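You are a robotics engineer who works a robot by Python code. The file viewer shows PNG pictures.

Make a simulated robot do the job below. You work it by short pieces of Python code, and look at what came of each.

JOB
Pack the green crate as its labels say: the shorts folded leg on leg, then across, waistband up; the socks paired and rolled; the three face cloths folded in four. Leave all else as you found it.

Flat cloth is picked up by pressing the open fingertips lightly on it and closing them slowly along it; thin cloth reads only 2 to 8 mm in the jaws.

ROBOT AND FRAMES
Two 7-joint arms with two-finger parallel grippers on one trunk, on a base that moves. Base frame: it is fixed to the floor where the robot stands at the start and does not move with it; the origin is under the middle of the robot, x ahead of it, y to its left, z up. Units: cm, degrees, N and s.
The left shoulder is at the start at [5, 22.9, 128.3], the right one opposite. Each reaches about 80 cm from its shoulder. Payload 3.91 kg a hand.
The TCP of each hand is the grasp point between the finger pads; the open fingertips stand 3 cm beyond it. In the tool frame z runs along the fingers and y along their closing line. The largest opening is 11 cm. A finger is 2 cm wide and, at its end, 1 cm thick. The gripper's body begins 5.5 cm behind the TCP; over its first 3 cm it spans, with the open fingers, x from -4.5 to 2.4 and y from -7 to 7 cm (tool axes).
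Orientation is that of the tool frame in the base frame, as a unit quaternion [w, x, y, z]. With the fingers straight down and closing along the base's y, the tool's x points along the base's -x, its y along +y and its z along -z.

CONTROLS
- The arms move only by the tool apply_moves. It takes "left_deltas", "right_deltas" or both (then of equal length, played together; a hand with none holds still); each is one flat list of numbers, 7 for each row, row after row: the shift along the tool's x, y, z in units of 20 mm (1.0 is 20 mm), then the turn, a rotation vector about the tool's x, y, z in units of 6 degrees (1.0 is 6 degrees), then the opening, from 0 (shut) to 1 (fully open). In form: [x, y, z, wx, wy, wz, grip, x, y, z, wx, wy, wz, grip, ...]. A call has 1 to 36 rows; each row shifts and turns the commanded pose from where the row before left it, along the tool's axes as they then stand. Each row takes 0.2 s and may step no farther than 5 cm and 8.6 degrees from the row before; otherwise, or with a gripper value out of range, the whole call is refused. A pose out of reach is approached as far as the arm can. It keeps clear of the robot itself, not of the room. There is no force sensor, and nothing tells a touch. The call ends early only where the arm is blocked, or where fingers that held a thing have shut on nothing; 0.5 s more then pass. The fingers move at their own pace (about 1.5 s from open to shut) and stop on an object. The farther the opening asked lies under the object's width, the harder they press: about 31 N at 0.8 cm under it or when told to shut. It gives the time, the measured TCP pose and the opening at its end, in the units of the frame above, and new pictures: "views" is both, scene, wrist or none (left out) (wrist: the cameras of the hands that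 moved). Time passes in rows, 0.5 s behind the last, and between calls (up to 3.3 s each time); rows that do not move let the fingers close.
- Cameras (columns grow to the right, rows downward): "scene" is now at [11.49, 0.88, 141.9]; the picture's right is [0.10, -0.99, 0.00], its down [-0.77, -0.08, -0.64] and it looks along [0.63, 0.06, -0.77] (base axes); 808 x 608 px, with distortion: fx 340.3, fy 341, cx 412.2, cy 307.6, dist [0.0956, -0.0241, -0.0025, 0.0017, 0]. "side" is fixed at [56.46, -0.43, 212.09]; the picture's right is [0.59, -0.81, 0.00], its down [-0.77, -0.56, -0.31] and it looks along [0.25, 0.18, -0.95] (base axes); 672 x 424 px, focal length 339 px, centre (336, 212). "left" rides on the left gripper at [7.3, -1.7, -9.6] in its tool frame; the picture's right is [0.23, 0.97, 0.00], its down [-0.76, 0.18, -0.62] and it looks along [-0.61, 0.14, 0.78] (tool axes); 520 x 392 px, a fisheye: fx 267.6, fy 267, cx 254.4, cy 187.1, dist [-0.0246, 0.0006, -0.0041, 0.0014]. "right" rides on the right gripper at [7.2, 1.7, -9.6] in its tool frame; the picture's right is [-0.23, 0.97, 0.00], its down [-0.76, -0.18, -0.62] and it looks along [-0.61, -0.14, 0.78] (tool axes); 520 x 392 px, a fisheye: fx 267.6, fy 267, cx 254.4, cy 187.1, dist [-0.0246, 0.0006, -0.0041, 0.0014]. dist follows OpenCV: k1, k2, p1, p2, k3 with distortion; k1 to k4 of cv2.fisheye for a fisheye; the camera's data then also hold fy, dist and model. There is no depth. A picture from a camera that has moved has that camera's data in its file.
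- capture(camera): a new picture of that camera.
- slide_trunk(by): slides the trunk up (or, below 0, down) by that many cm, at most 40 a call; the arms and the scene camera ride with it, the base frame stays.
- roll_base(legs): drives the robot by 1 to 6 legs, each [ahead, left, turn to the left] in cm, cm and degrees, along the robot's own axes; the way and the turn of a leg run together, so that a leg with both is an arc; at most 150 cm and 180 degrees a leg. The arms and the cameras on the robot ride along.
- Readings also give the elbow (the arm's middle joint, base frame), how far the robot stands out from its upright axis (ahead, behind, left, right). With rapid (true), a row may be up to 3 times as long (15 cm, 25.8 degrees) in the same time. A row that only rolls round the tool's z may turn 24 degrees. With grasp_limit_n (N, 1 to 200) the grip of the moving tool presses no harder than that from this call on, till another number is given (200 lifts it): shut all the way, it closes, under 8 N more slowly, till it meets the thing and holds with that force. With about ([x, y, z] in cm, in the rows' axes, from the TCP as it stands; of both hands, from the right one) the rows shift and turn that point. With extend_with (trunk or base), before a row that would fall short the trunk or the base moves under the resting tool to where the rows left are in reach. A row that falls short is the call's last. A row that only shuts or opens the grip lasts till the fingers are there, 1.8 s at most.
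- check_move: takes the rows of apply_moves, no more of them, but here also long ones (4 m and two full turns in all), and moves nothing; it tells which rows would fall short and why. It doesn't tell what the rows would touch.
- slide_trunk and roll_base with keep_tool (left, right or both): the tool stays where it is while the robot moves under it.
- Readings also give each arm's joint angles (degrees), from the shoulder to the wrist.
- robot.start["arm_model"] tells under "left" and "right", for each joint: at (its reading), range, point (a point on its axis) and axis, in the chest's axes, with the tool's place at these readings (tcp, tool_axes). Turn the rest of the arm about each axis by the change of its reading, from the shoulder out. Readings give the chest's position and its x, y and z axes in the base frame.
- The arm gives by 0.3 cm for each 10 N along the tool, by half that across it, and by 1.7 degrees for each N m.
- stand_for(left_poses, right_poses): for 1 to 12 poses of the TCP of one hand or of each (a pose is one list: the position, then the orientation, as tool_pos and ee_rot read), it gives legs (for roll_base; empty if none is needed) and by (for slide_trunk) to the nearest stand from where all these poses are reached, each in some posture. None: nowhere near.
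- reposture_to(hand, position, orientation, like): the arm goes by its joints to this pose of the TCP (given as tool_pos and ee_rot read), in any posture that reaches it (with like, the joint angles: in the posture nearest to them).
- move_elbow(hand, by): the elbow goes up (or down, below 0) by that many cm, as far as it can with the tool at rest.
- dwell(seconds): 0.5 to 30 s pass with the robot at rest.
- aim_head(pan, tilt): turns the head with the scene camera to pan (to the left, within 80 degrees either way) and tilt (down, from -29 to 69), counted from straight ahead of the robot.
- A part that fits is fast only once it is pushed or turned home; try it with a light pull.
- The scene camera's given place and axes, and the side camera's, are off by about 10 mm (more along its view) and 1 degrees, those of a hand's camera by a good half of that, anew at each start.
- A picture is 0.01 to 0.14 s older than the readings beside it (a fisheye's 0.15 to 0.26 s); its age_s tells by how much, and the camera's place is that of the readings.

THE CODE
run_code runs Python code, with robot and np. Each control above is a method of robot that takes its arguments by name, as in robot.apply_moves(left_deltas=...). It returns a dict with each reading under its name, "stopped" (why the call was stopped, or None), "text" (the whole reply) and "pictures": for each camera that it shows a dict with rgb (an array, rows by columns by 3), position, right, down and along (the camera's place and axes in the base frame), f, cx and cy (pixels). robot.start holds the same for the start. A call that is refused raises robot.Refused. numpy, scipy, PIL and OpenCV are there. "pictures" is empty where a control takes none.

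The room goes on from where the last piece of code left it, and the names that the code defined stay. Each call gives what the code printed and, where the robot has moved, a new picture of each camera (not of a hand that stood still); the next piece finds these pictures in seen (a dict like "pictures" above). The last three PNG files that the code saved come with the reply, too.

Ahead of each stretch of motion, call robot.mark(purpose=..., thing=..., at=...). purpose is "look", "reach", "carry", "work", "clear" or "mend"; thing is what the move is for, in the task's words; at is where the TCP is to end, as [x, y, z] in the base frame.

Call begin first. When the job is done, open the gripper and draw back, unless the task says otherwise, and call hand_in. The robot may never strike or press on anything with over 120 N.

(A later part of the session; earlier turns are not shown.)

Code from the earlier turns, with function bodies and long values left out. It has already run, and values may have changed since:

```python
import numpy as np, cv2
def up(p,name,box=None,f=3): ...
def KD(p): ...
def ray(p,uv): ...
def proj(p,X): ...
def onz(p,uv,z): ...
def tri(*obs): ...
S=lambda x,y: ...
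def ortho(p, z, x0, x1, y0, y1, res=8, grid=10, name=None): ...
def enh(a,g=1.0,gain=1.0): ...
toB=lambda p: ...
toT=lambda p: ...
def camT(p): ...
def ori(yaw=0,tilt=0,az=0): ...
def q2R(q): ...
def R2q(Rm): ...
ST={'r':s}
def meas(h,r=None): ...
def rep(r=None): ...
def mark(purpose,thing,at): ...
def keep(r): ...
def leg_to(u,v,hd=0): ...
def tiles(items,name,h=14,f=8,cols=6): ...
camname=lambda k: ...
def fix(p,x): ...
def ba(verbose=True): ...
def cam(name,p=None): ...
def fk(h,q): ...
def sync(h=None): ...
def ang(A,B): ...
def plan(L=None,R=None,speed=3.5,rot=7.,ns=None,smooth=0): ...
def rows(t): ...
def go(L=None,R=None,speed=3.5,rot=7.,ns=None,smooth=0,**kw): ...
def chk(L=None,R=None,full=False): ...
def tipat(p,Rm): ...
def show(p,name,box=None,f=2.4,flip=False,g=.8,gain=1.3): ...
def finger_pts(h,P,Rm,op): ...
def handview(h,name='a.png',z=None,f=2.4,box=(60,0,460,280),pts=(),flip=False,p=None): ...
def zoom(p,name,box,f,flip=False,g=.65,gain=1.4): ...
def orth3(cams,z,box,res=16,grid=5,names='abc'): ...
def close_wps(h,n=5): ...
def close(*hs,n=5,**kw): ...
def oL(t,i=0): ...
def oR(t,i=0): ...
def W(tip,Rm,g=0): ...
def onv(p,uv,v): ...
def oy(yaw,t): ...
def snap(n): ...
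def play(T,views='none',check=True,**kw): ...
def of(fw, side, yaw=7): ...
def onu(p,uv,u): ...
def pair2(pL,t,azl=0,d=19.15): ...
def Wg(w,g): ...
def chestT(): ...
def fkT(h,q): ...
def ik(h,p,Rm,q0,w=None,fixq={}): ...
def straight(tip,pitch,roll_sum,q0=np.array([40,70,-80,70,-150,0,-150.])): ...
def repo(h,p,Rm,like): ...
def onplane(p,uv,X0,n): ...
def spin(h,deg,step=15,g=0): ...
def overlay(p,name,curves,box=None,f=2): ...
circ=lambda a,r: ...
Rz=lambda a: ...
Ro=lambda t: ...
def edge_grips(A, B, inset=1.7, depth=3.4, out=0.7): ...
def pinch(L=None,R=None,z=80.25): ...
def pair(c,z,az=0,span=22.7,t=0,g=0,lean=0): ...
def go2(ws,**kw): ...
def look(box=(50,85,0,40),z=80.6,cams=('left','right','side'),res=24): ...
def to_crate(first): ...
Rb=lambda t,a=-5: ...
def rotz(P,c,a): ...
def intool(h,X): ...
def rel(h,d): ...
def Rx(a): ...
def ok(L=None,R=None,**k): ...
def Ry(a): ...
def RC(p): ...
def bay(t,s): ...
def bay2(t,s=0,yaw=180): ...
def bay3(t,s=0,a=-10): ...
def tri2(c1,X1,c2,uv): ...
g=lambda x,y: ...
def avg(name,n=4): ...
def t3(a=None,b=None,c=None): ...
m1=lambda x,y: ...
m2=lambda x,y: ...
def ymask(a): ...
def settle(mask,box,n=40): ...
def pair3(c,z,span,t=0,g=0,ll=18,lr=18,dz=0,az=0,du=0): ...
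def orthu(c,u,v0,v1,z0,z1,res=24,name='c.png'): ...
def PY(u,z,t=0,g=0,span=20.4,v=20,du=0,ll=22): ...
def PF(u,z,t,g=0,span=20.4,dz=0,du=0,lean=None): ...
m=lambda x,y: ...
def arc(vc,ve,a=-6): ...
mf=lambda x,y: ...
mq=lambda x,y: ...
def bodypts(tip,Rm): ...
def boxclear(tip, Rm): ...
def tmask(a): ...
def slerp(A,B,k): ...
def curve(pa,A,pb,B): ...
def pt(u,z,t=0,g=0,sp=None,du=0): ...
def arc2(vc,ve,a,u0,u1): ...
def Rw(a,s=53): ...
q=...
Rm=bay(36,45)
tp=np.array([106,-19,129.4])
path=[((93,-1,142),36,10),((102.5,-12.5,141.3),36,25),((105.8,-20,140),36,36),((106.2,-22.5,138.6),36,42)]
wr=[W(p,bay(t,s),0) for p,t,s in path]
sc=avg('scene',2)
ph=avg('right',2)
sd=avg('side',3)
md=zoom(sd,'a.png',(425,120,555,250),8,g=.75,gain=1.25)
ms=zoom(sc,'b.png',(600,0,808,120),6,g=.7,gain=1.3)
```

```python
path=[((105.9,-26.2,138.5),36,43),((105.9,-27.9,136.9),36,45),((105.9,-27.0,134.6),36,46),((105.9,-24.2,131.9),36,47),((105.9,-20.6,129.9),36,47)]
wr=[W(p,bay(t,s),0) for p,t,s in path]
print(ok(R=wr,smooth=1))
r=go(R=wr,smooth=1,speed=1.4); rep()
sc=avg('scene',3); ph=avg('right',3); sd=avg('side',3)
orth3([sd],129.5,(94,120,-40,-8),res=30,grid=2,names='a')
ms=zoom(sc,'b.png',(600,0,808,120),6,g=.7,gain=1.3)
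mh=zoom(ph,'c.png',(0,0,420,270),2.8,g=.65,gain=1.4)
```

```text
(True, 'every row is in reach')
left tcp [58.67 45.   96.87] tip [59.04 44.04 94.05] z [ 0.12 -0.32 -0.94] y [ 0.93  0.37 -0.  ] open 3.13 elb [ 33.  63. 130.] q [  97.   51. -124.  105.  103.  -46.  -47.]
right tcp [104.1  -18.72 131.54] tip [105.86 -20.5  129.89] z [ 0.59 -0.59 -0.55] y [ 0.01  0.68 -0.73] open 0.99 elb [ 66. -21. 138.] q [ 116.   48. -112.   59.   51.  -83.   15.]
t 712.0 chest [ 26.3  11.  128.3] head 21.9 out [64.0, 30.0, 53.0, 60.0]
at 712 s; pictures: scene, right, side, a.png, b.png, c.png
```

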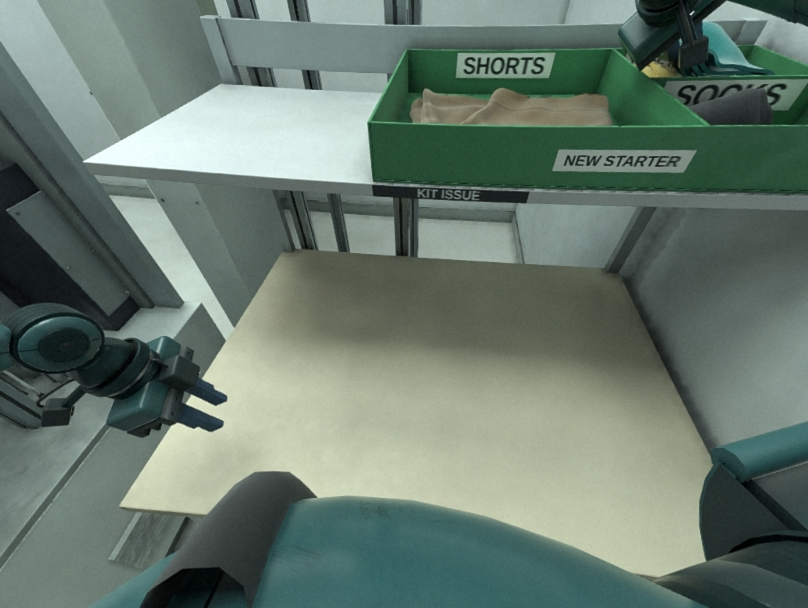

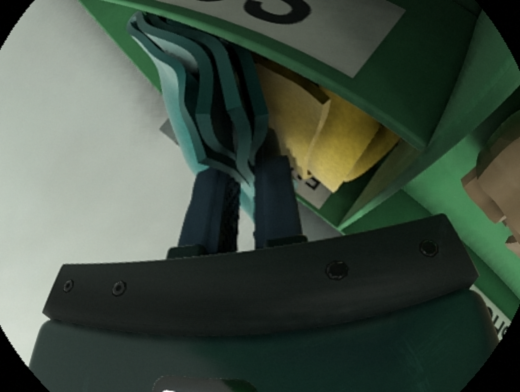

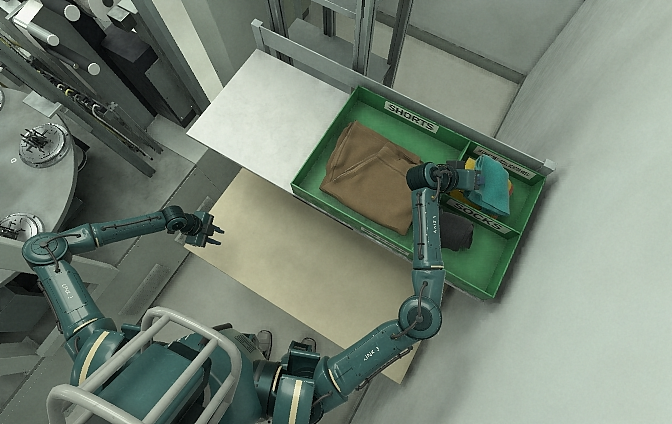

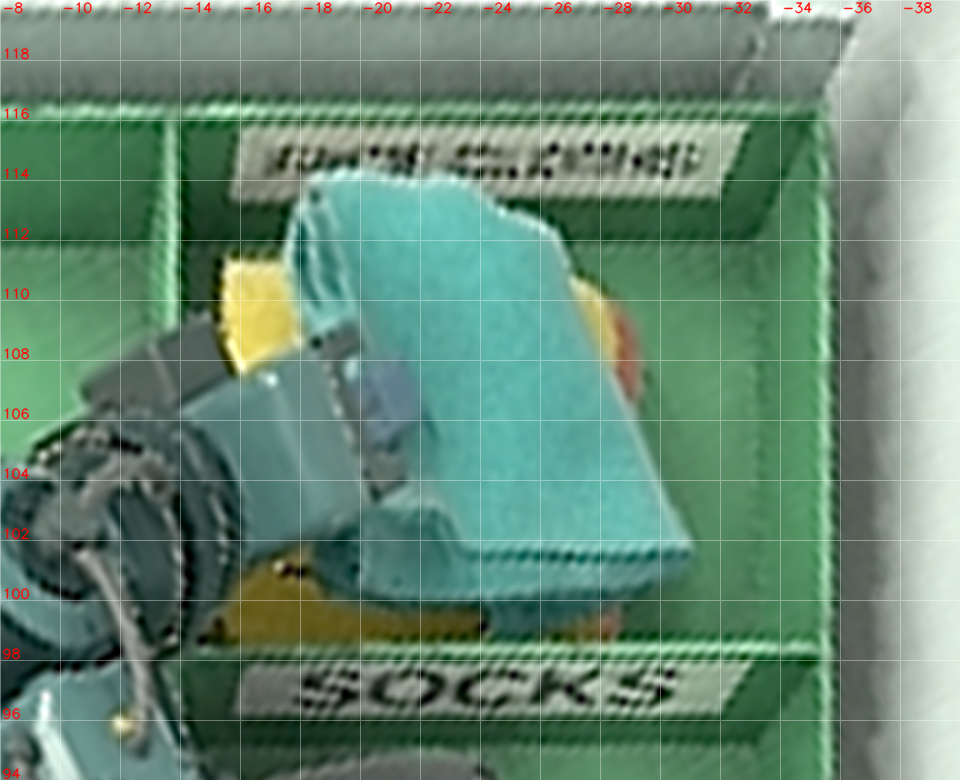

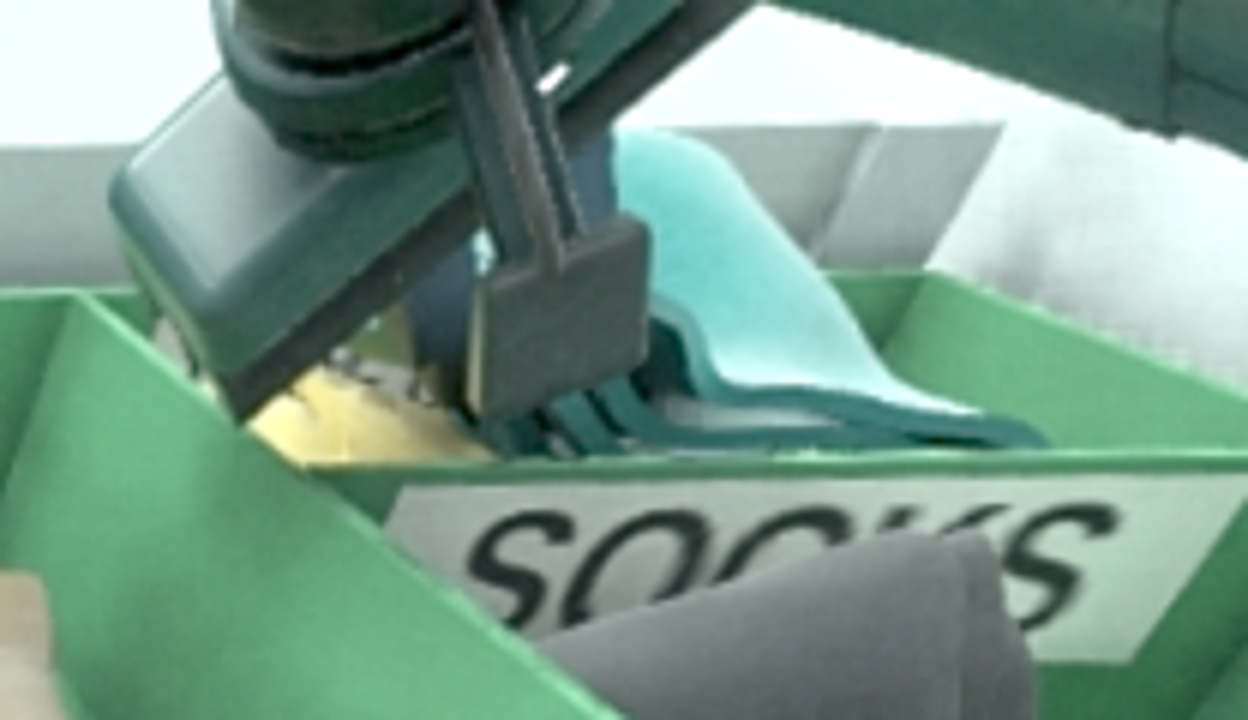

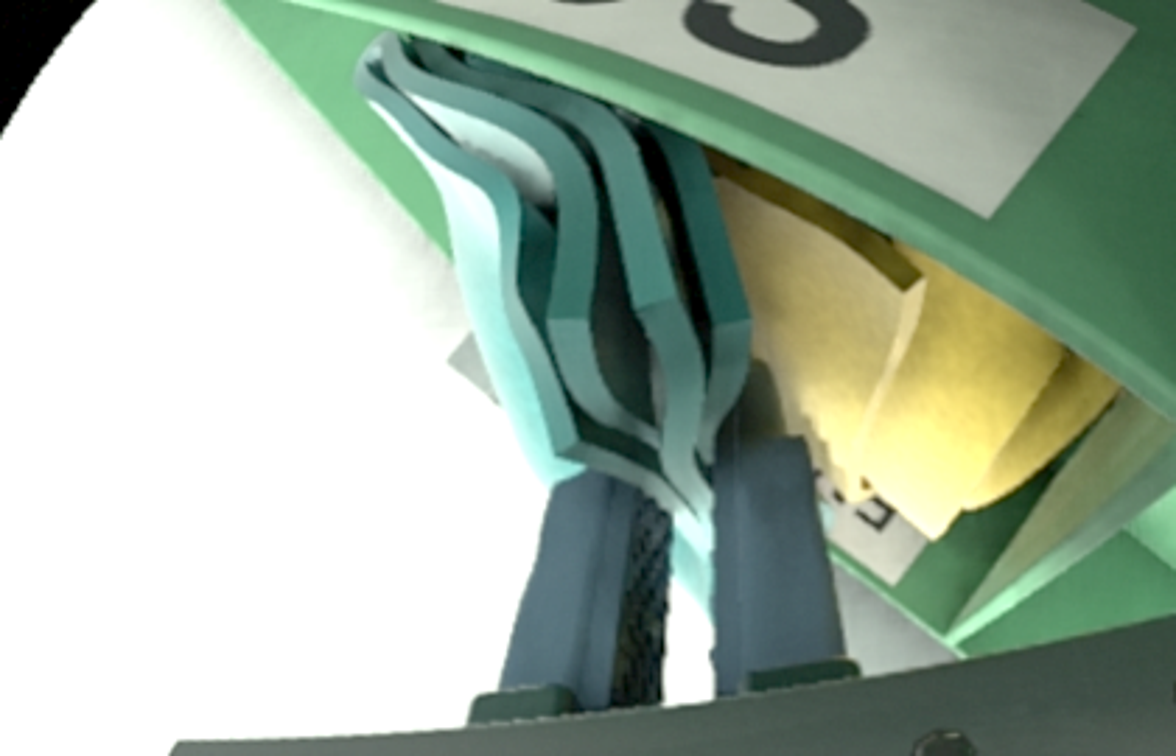

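```python
sd=avg('side',8); sc=avg('scene',6)
md=zoom(sd,'a.png',(455,145,530,225),13,g=.7,gain=1.3)
ms=zoom(sc,'b.png',(680,10,790,90),11,g=.7,gain=1.3)
P,Rm=meas('right'); print(P+3*Rm[:,2], proj(sd,P+3*Rm[:,2]),proj(sc,P+3*Rm[:,2]))
```

```text
[105.86 -20.5  129.89] [[478.2  181.02]] [[684.35  54.72]]
at 712 s; pictures: a.png, b.png
```

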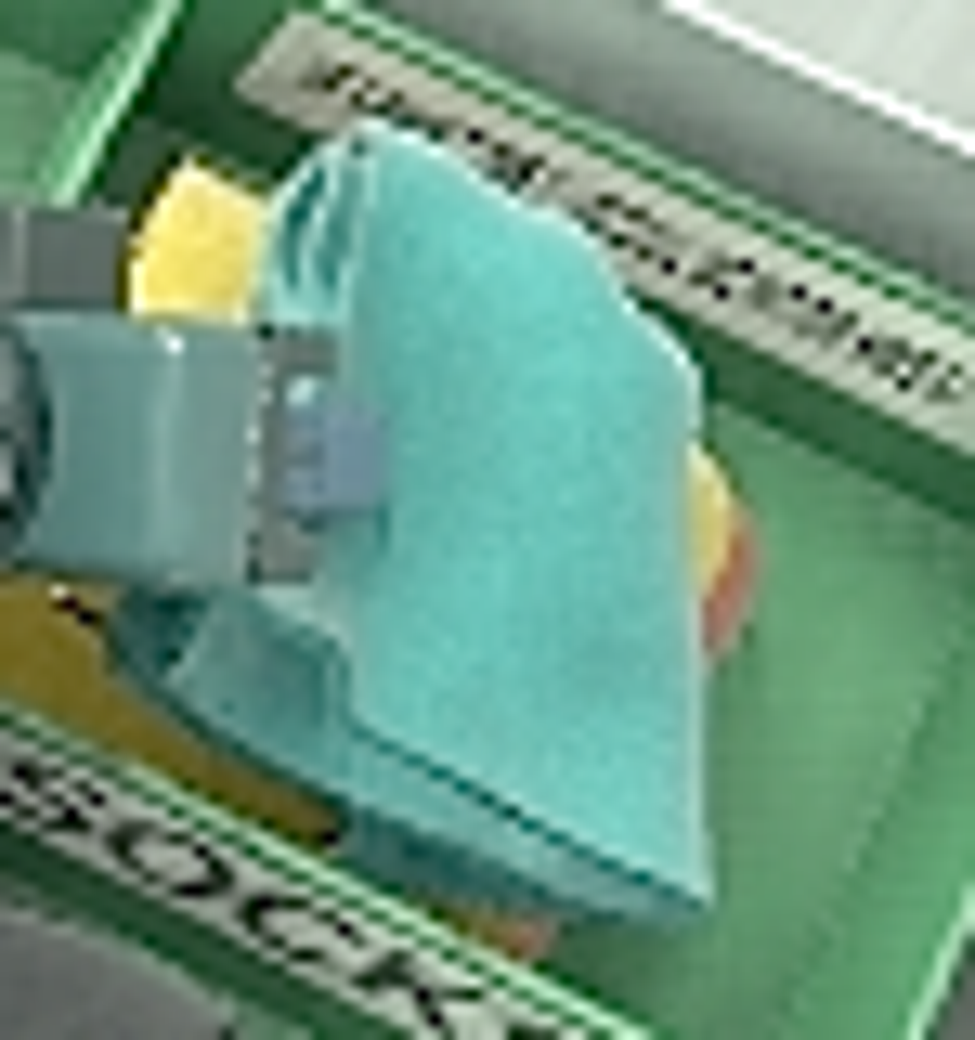

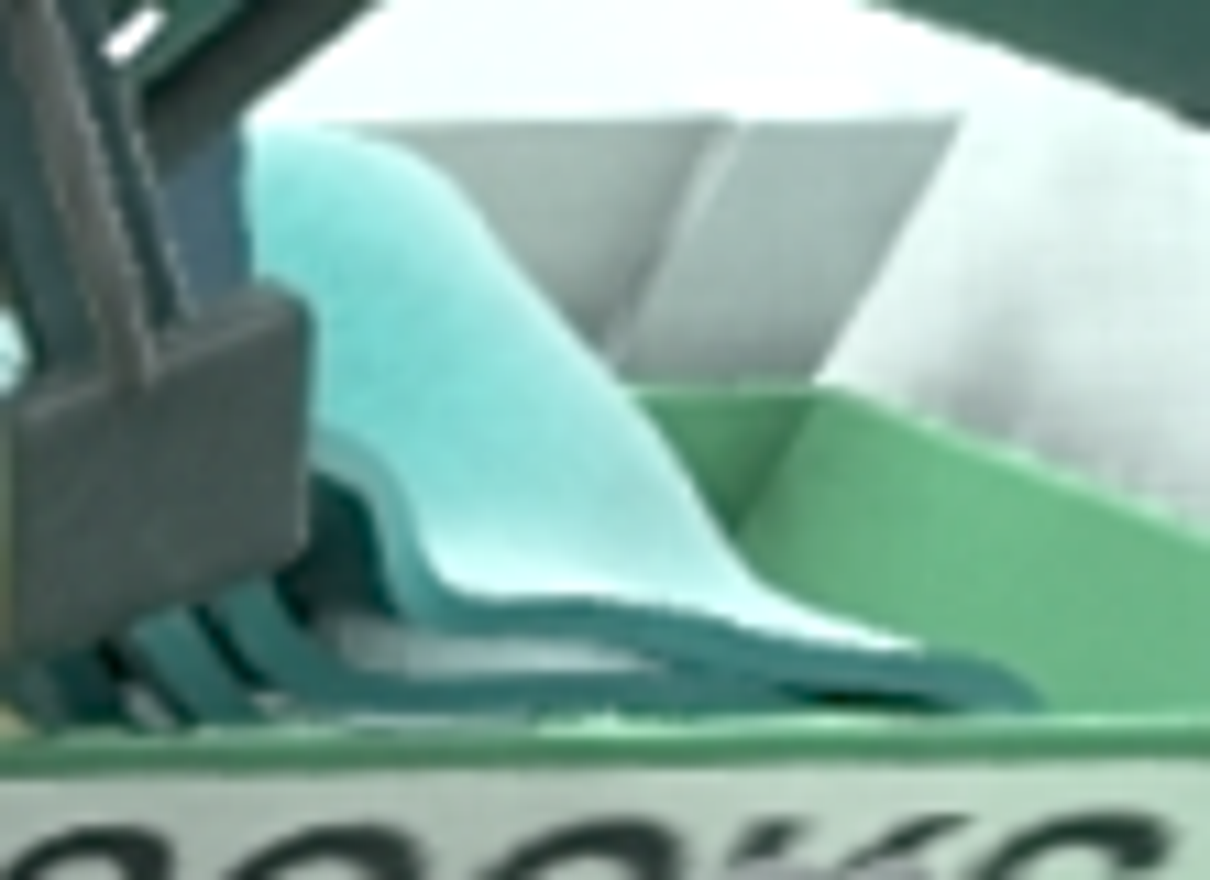

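```python
Rf=Rz(-6)@bay(36,50)
wr=[W([105.8,-18.5,129.6],Rf,0)]
tp=np.array([105.8,-18.5,129.6]); print(np.round(bodypts(tp,Rf),1).tolist()[6],(tp+Rf@[7.2,1.7,-12.6]).round(1),ok(R=wr))
r=go(R=wr,ns=[4]); rep()
sc=avg('scene',3); ph=avg('right',3); sd=avg('side',4)
orth3([sd],129.5,(94,120,-40,-8),res=30,grid=2,names='a')
ms=zoom(sc,'b.png',(600,0,808,120),6,g=.7,gain=1.3)
mh=zoom(ph,'c.png',(0,0,420,270),2.8,g=.65,gain=1.4)
```

```text
[99.7, -9.2, 127.7] [ 93.2 -11.5 132.1] (True, 'every row is in reach')
left tcp [58.68 45.02 96.87] tip [59.05 44.06 94.05] z [ 0.12 -0.32 -0.94] y [ 0.93  0.37 -0.  ] open 3.13 elb [ 33.  63. 130.] q [  97.   51. -124.  105.  103.  -46.  -47.]
right tcp [104.15 -16.43 131.14] tip [105.73 -18.44 129.57] z [ 0.53 -0.67 -0.52] y [ 0.06  0.64 -0.76] open 0.99 elb [ 68. -18. 138.] q [ 115.   41. -115.   53.   52.  -87.   19.]
t 713.2 chest [ 26.3  11.  128.3] head 21.9 out [65.0, 30.0, 53.0, 58.0]
at 713 s; pictures: scene, right, side, a.png, b.png, c.png
```

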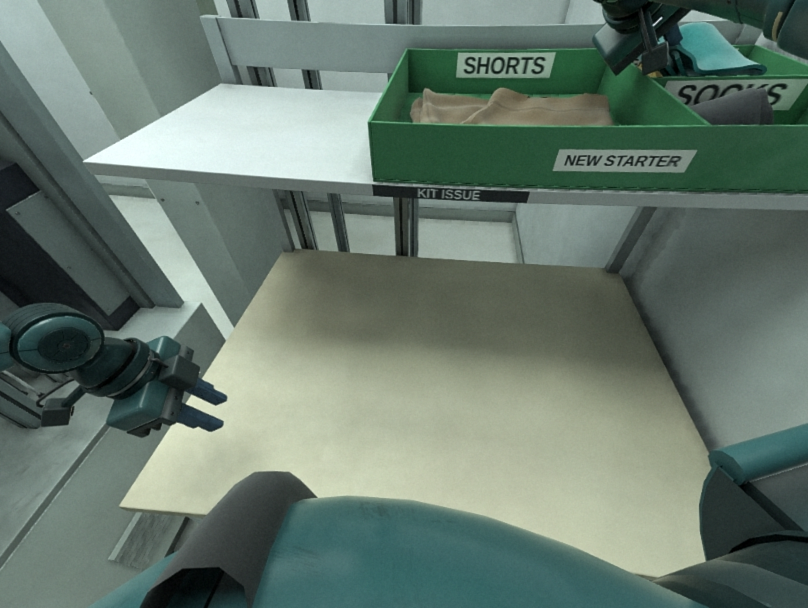

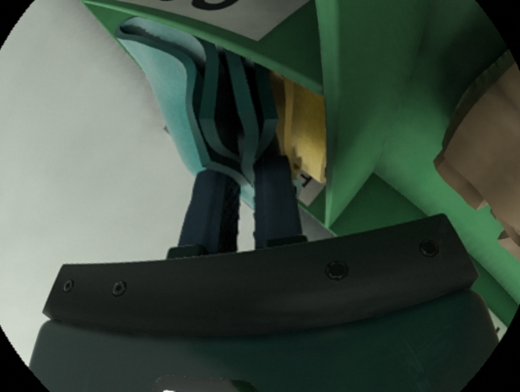

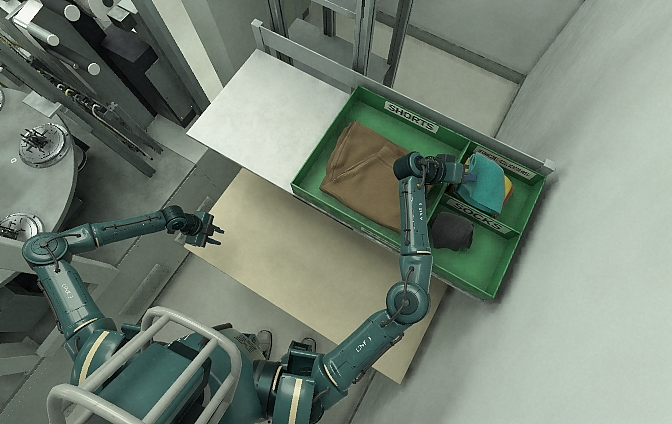

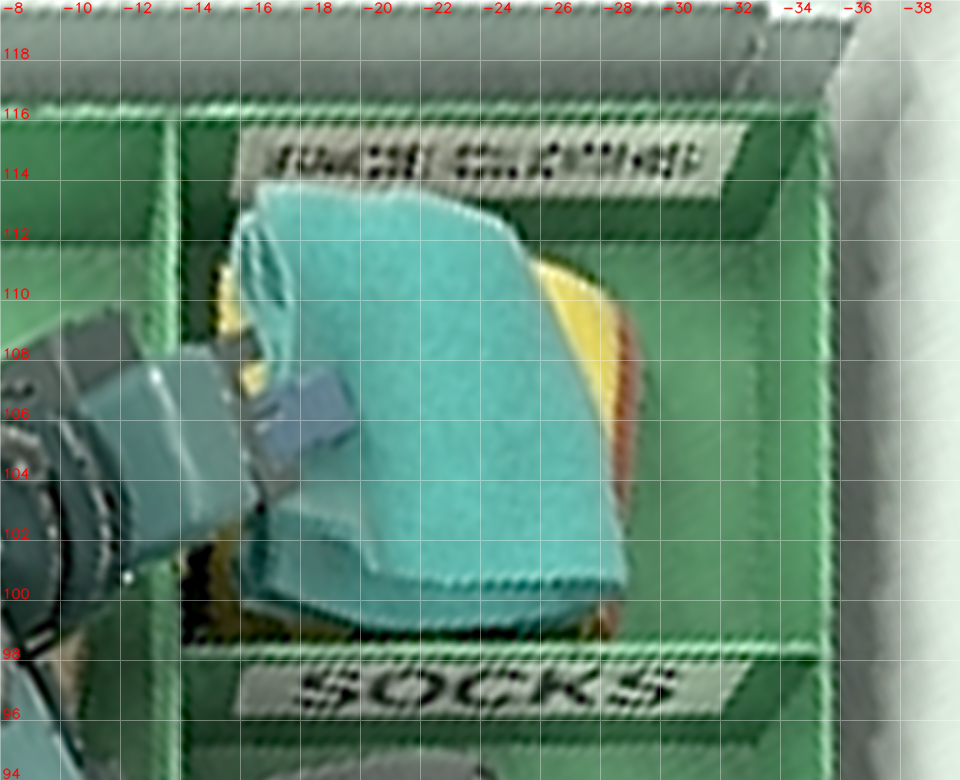

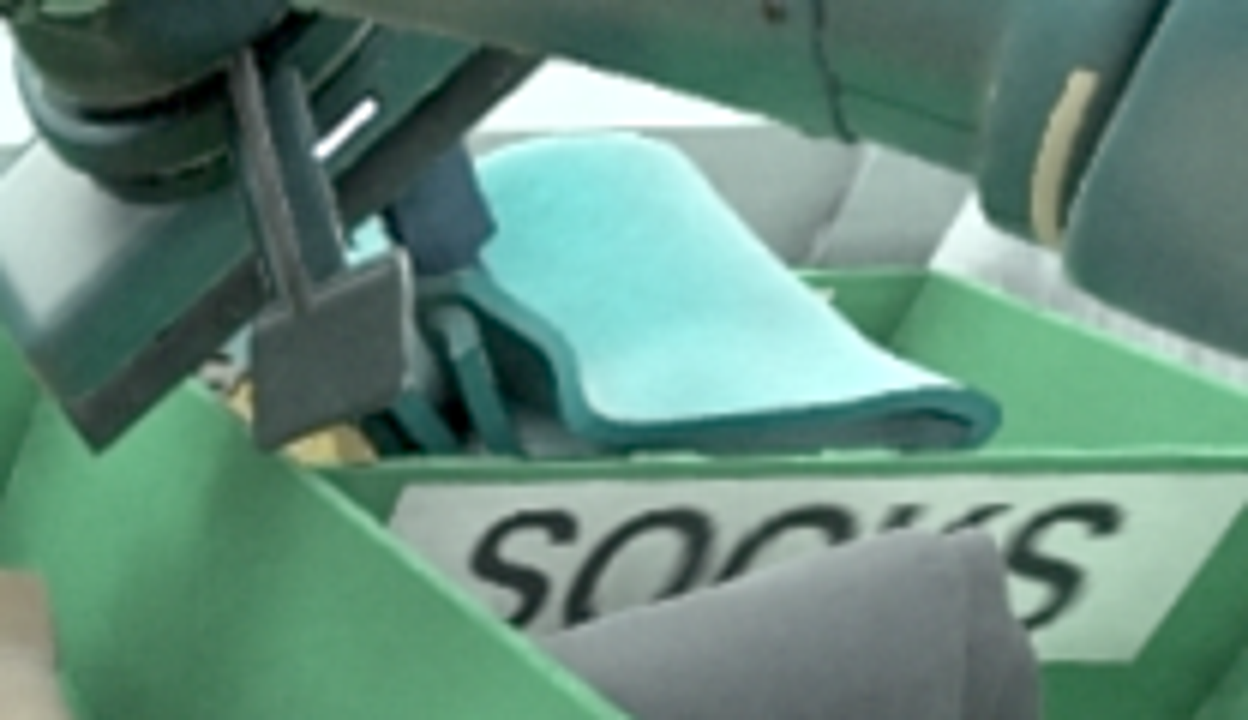

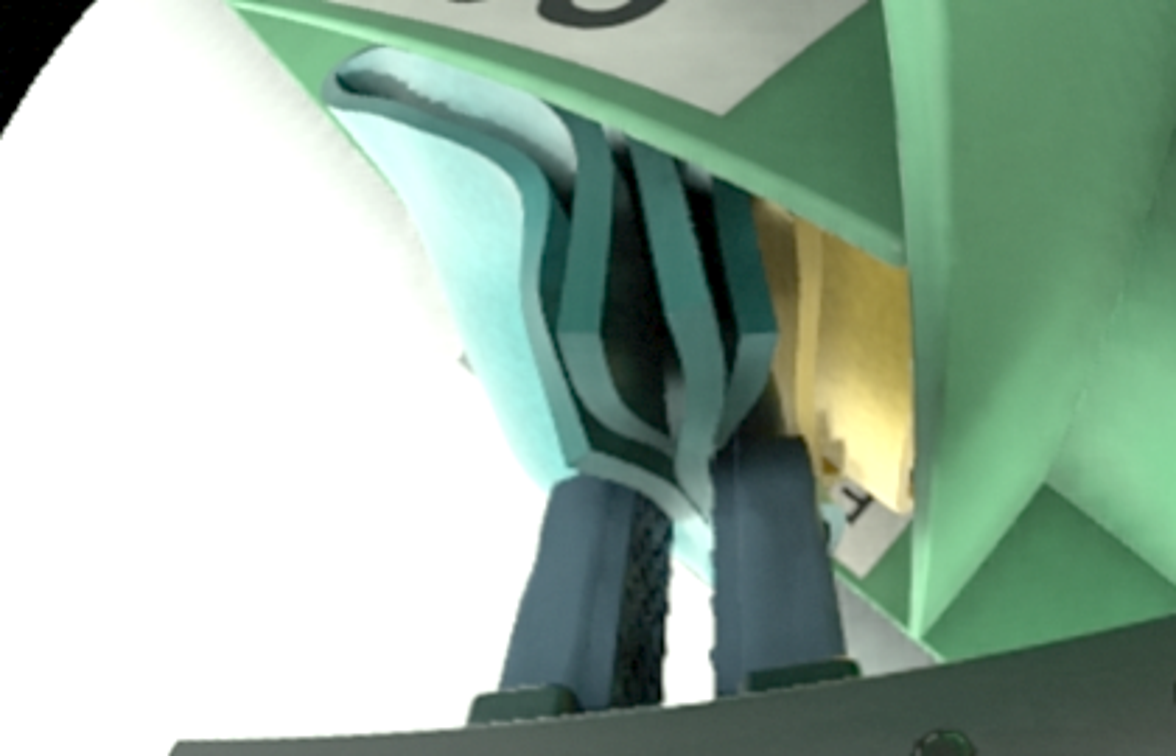

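```python
sd=avg('side',10); sc=avg('scene',8)
md=zoom(sd,'a.png',(450,145,525,225),13,g=.8,gain=1.2)
ms=zoom(sc,'b.png',(665,10,775,90),11,g=.8,gain=1.15)
for X in([111,-16,133],[111,-21,133],[110,-24,133],[112.4,-25,129.5],[114,-25.6,127]):
    a=proj(sd,X)[0]; b=proj(sc,X)[0]; print(X,((a+.5-[450,145])*13).round(),((b+.5-[665,10])*11).round())
print(sd['position'],sc['position'])
```

```text
[111, -16, 133] [331. 104.] [-148.  127.]
[111, -21, 133] [563. 220.] [251. 115.]
[110, -24, 133] [685. 331.] [529. 121.]
[112.4, -25, 129.5] [696. 334.] [368. 415.]
[114, -25.6, 127] [696. 338.] [260. 602.]
[ 56.53  -6.48 212.39] [ 37.52  11.83 143.2 ]
at 713 s; pictures: a.png, b.png
```

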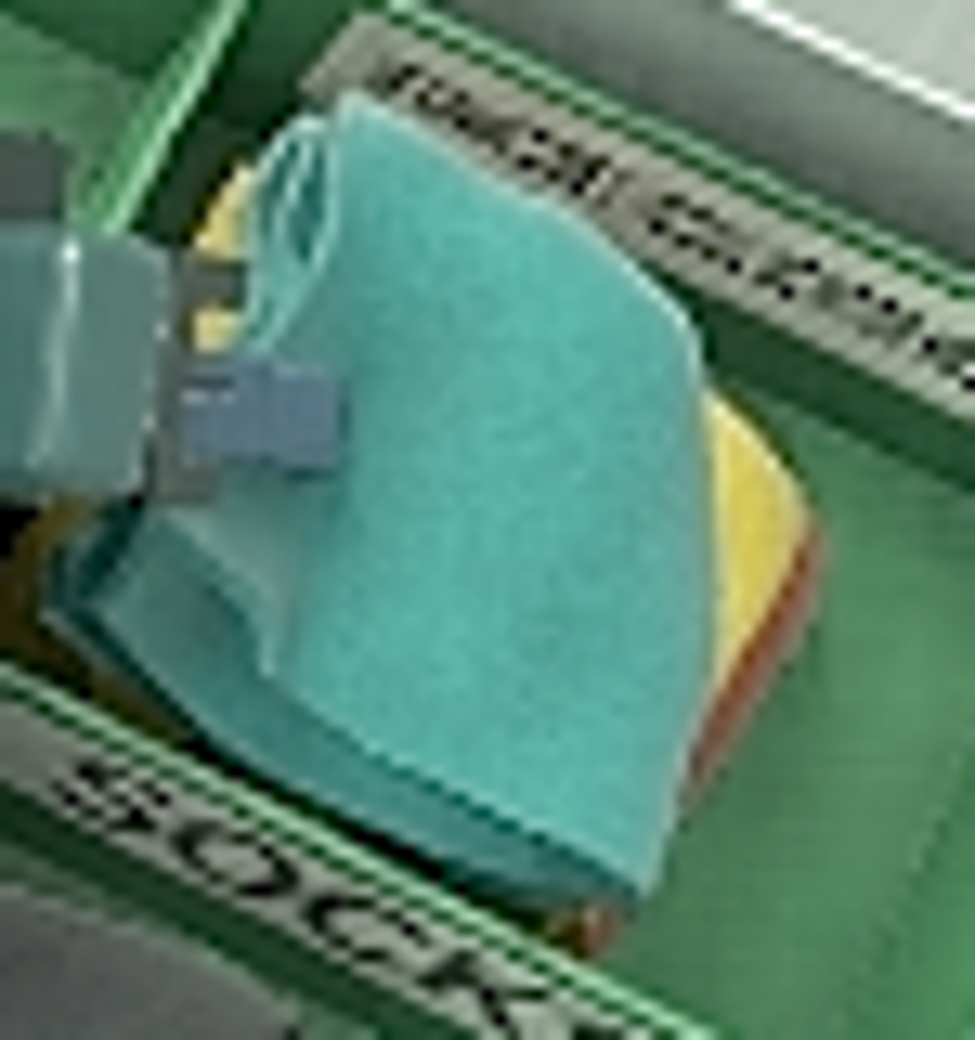

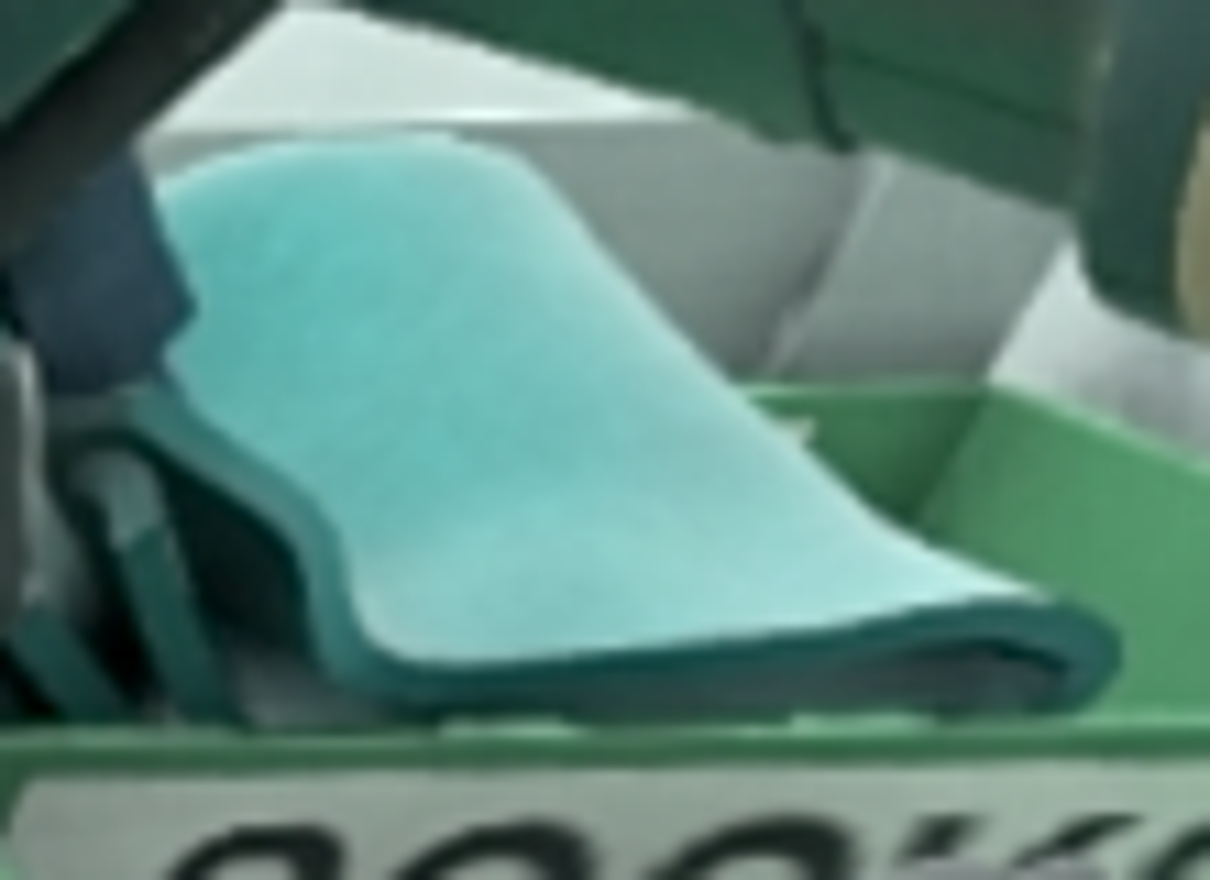

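```python
wr=[W([106,-19,134.5],Rz(-3)@bay(36,48),0),W([106.3,-21.5,140.3],bay(36,45),0),W([106.6,-26.5,140.6],bay(36,44),0),W([106.7,-29,139.3],bay(36,44),0)]
print(ok(R=wr+[W([106.7,-28.6,136.8],bay(36,45),0)],smooth=1))
mark('mend','folded teal face cloth, tucked corner',wr[-1][0])
r=go(R=wr,smooth=1,speed=[2,2,1.8,1.2]); rep()
for i in range(8): snap('side')
sc=avg('scene',2); ph=avg('right',2); sd=avg('side',3)
md=zoom(sd,'a.png',(425,120,555,250),8,g=.75,gain=1.25)
ms=zoom(sc,'b.png',(600,0,808,120),6,g=.7,gain=1.3)
mh=zoom(ph,'c.png',(0,0,420,270),2.8,g=.65,gain=1.4)
```

```text
(True, 'every row is in reach')
left tcp [58.67 45.   96.87] tip [59.04 44.04 94.05] z [ 0.12 -0.32 -0.94] y [ 0.93  0.37 -0.  ] open 3.13 elb [ 33.  63. 130.] q [  96.   51. -124.  105.  103.  -46.  -47.]
right tcp [104.93 -27.37 140.98] tip [106.69 -29.06 139.24] z [ 0.59 -0.56 -0.58] y [-0.    0.72 -0.7 ] open 0.99 elb [ 66. -19. 141.] q [ 123.   43. -110.   32.   58.  -76.   -9.]
t 716.3 chest [ 26.3  11.  128.4] head 21.9 out [61.0, 30.0, 53.0, 68.0]
at 718 s; pictures: scene, right, side, a.png, b.png, c.png
```

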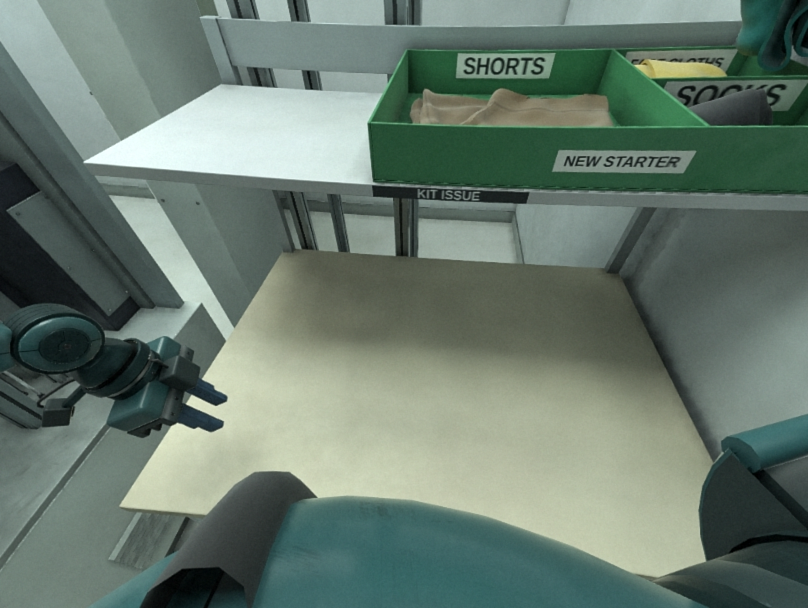

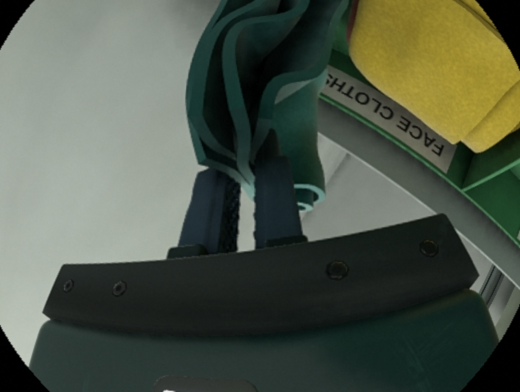

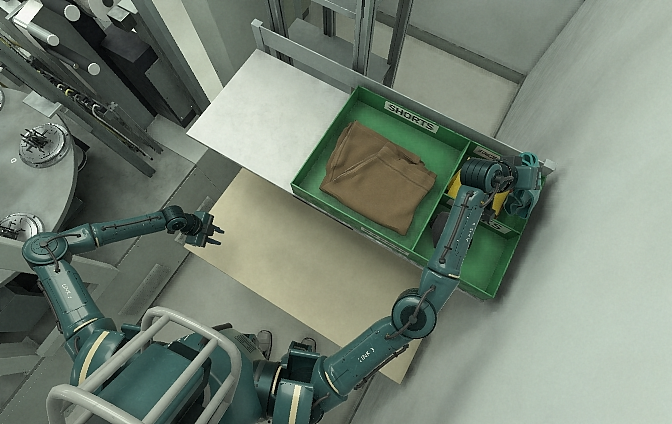

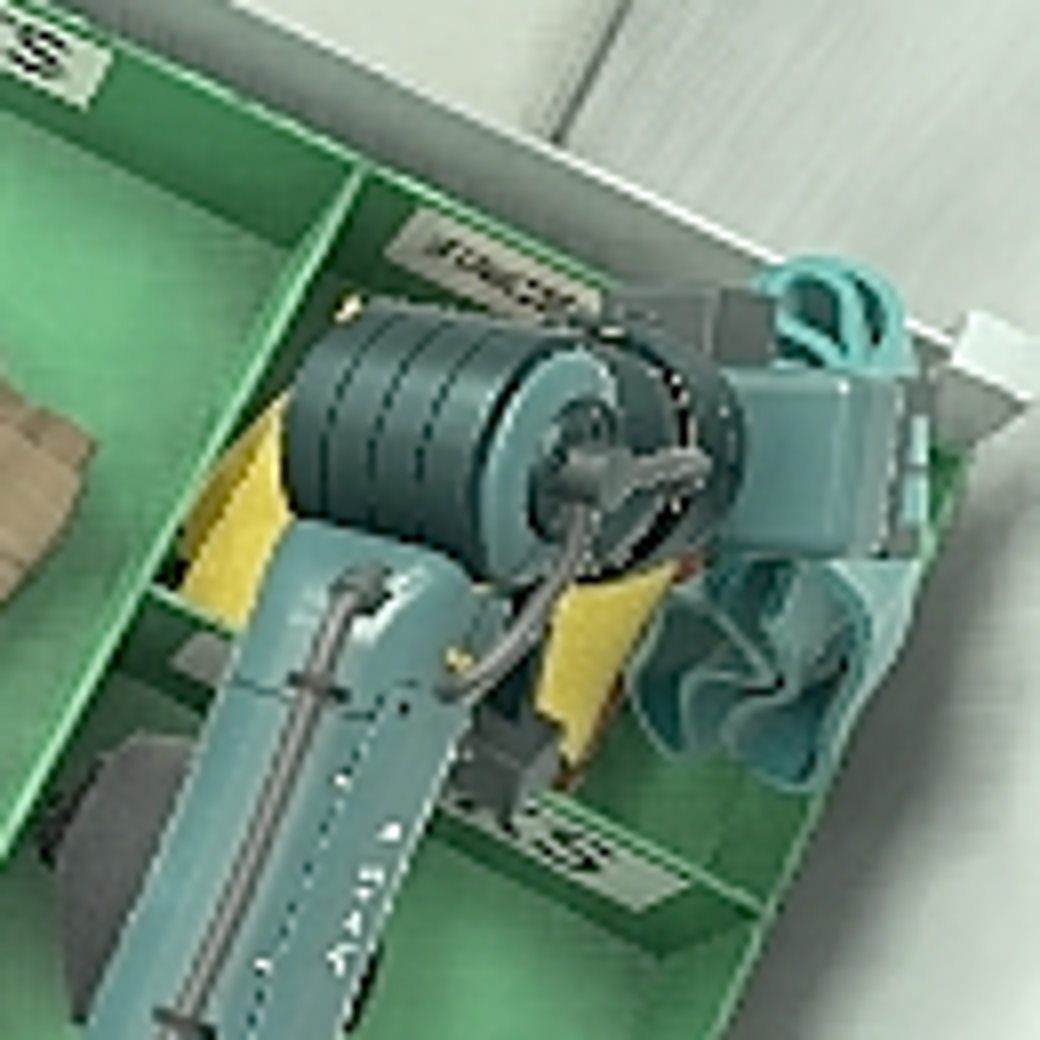

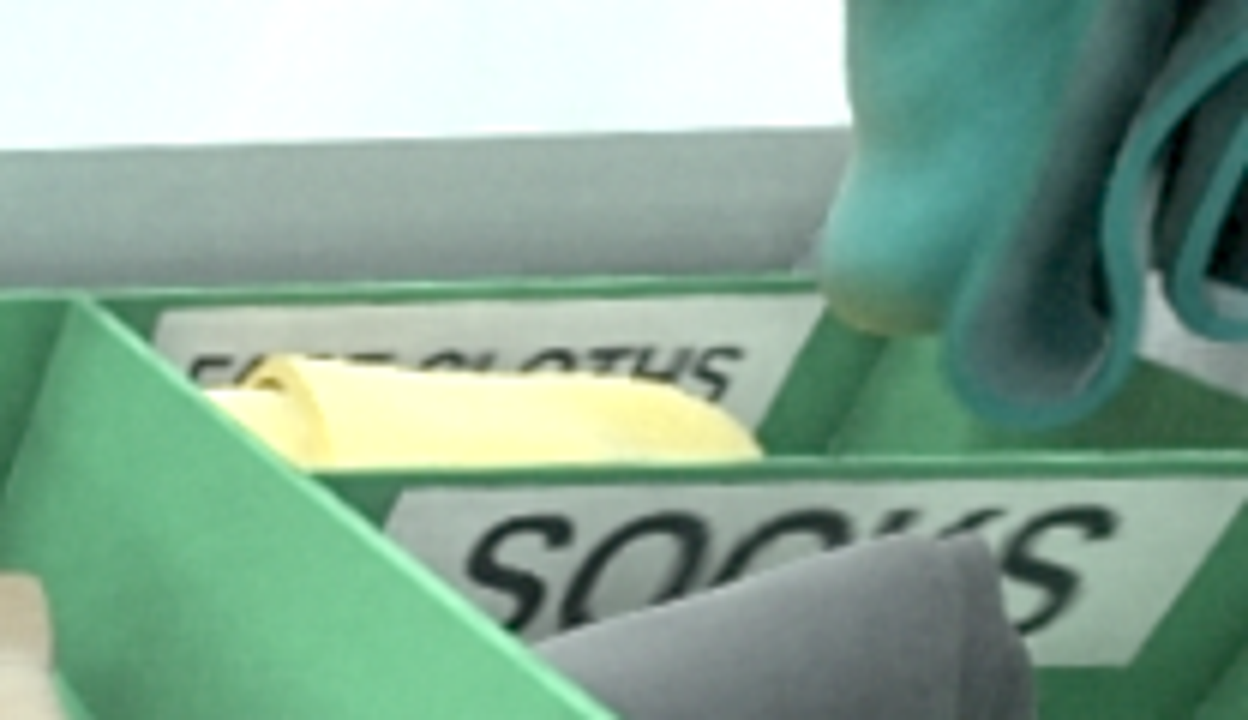

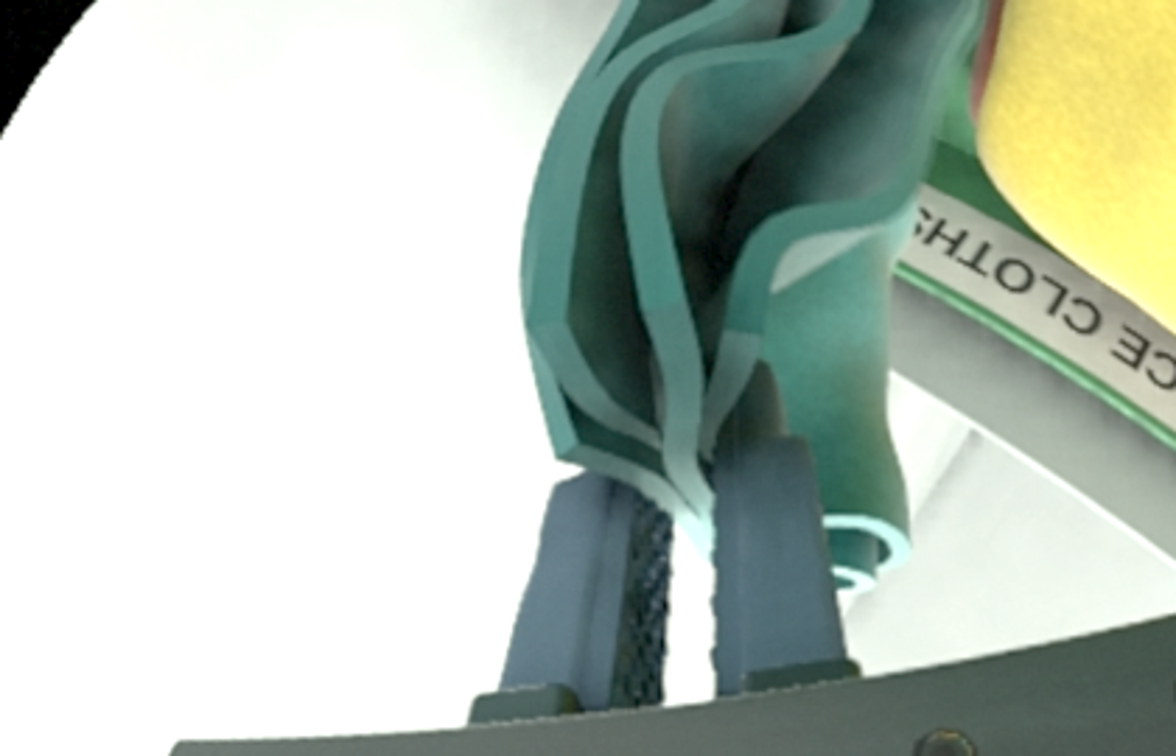

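```python
for px,u in(((890,335),111.5),((822,250),111.5),((848,100),111.5),((1035,428),102),((945,350),102),((1230,340),102),((755,450),109),((640,380),112.5),((280,355),113)): print(px,onu(sc,[ms(*px)],u).round(1))
print(tri((sc,ms(1035,425)),(sd,md(680,752))))
```

```text
(890, 335) [111.5 -32.3 128.6]
(822, 250) [111.5 -29.5 130.4]
(848, 100) [111.5 -28.3 133.3]
(1035, 428) [102.  -30.7 128.7]
(945, 350) [102.  -27.9 130.2]
(1230, 340) [102.  -33.5 130.3]
(755, 450) [109.  -29.2 126.7]
(640, 380) [112.5 -27.4 127.5]
(280, 355) [113.  -18.4 128.2]
(array([102.47, -31.21, 128.63]), [array([1.5, 0.2]), array([-0.4, -0.6])])
at 718 s; pictures: none, as the robot has not moved
```

```python
wr=[W([106.6,-28.3,137.2],bay(36,45),0),W([106.6,-25.7,135.0],bay(36,46),0),W([106.5,-22.6,132.5],Rz(-2)@bay(36,48),0),W([106.4,-20.2,130.3],Rz(-4)@bay(36,50),0)]
print(ok(R=wr,smooth=1))
mark('carry','folded teal face cloth',wr[-1][0])
r=go(R=wr,smooth=1,speed=1.3); rep()
sc=avg('scene',3); ph=avg('right',3); sd=avg('side',4)
orth3([sd],129.5,(94,120,-40,-8),res=30,grid=2,names='a')
ms=zoom(sc,'b.png',(600,0,808,120),6,g=.7,gain=1.3)
mh=zoom(ph,'c.png',(0,0,420,270),2.8,g=.65,gain=1.4)
```

```text
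(True, 'every row is in reach')
left tcp [58.68 44.99 96.89] tip [59.05 44.03 94.07] z [ 0.12 -0.32 -0.94] y [ 0.93  0.37 -0.  ] open 3.13 elb [ 33.  63. 130.] q [  97.   51. -124.  105.  103.  -46.  -47.]
right tcp [104.72 -18.24 131.85] tip [106.34 -20.21 130.28] z [ 0.54 -0.66 -0.52] y [ 0.04  0.64 -0.77] open 0.99 elb [ 67. -18. 138.] q [ 115.   42. -114.   52.   51.  -84.   15.]
t 720.4 chest [ 26.3  10.9 128.3] head 21.9 out [65.0, 30.0, 53.0, 60.0]
at 720 s; pictures: scene, right, side, a.png, b.png, c.png
```

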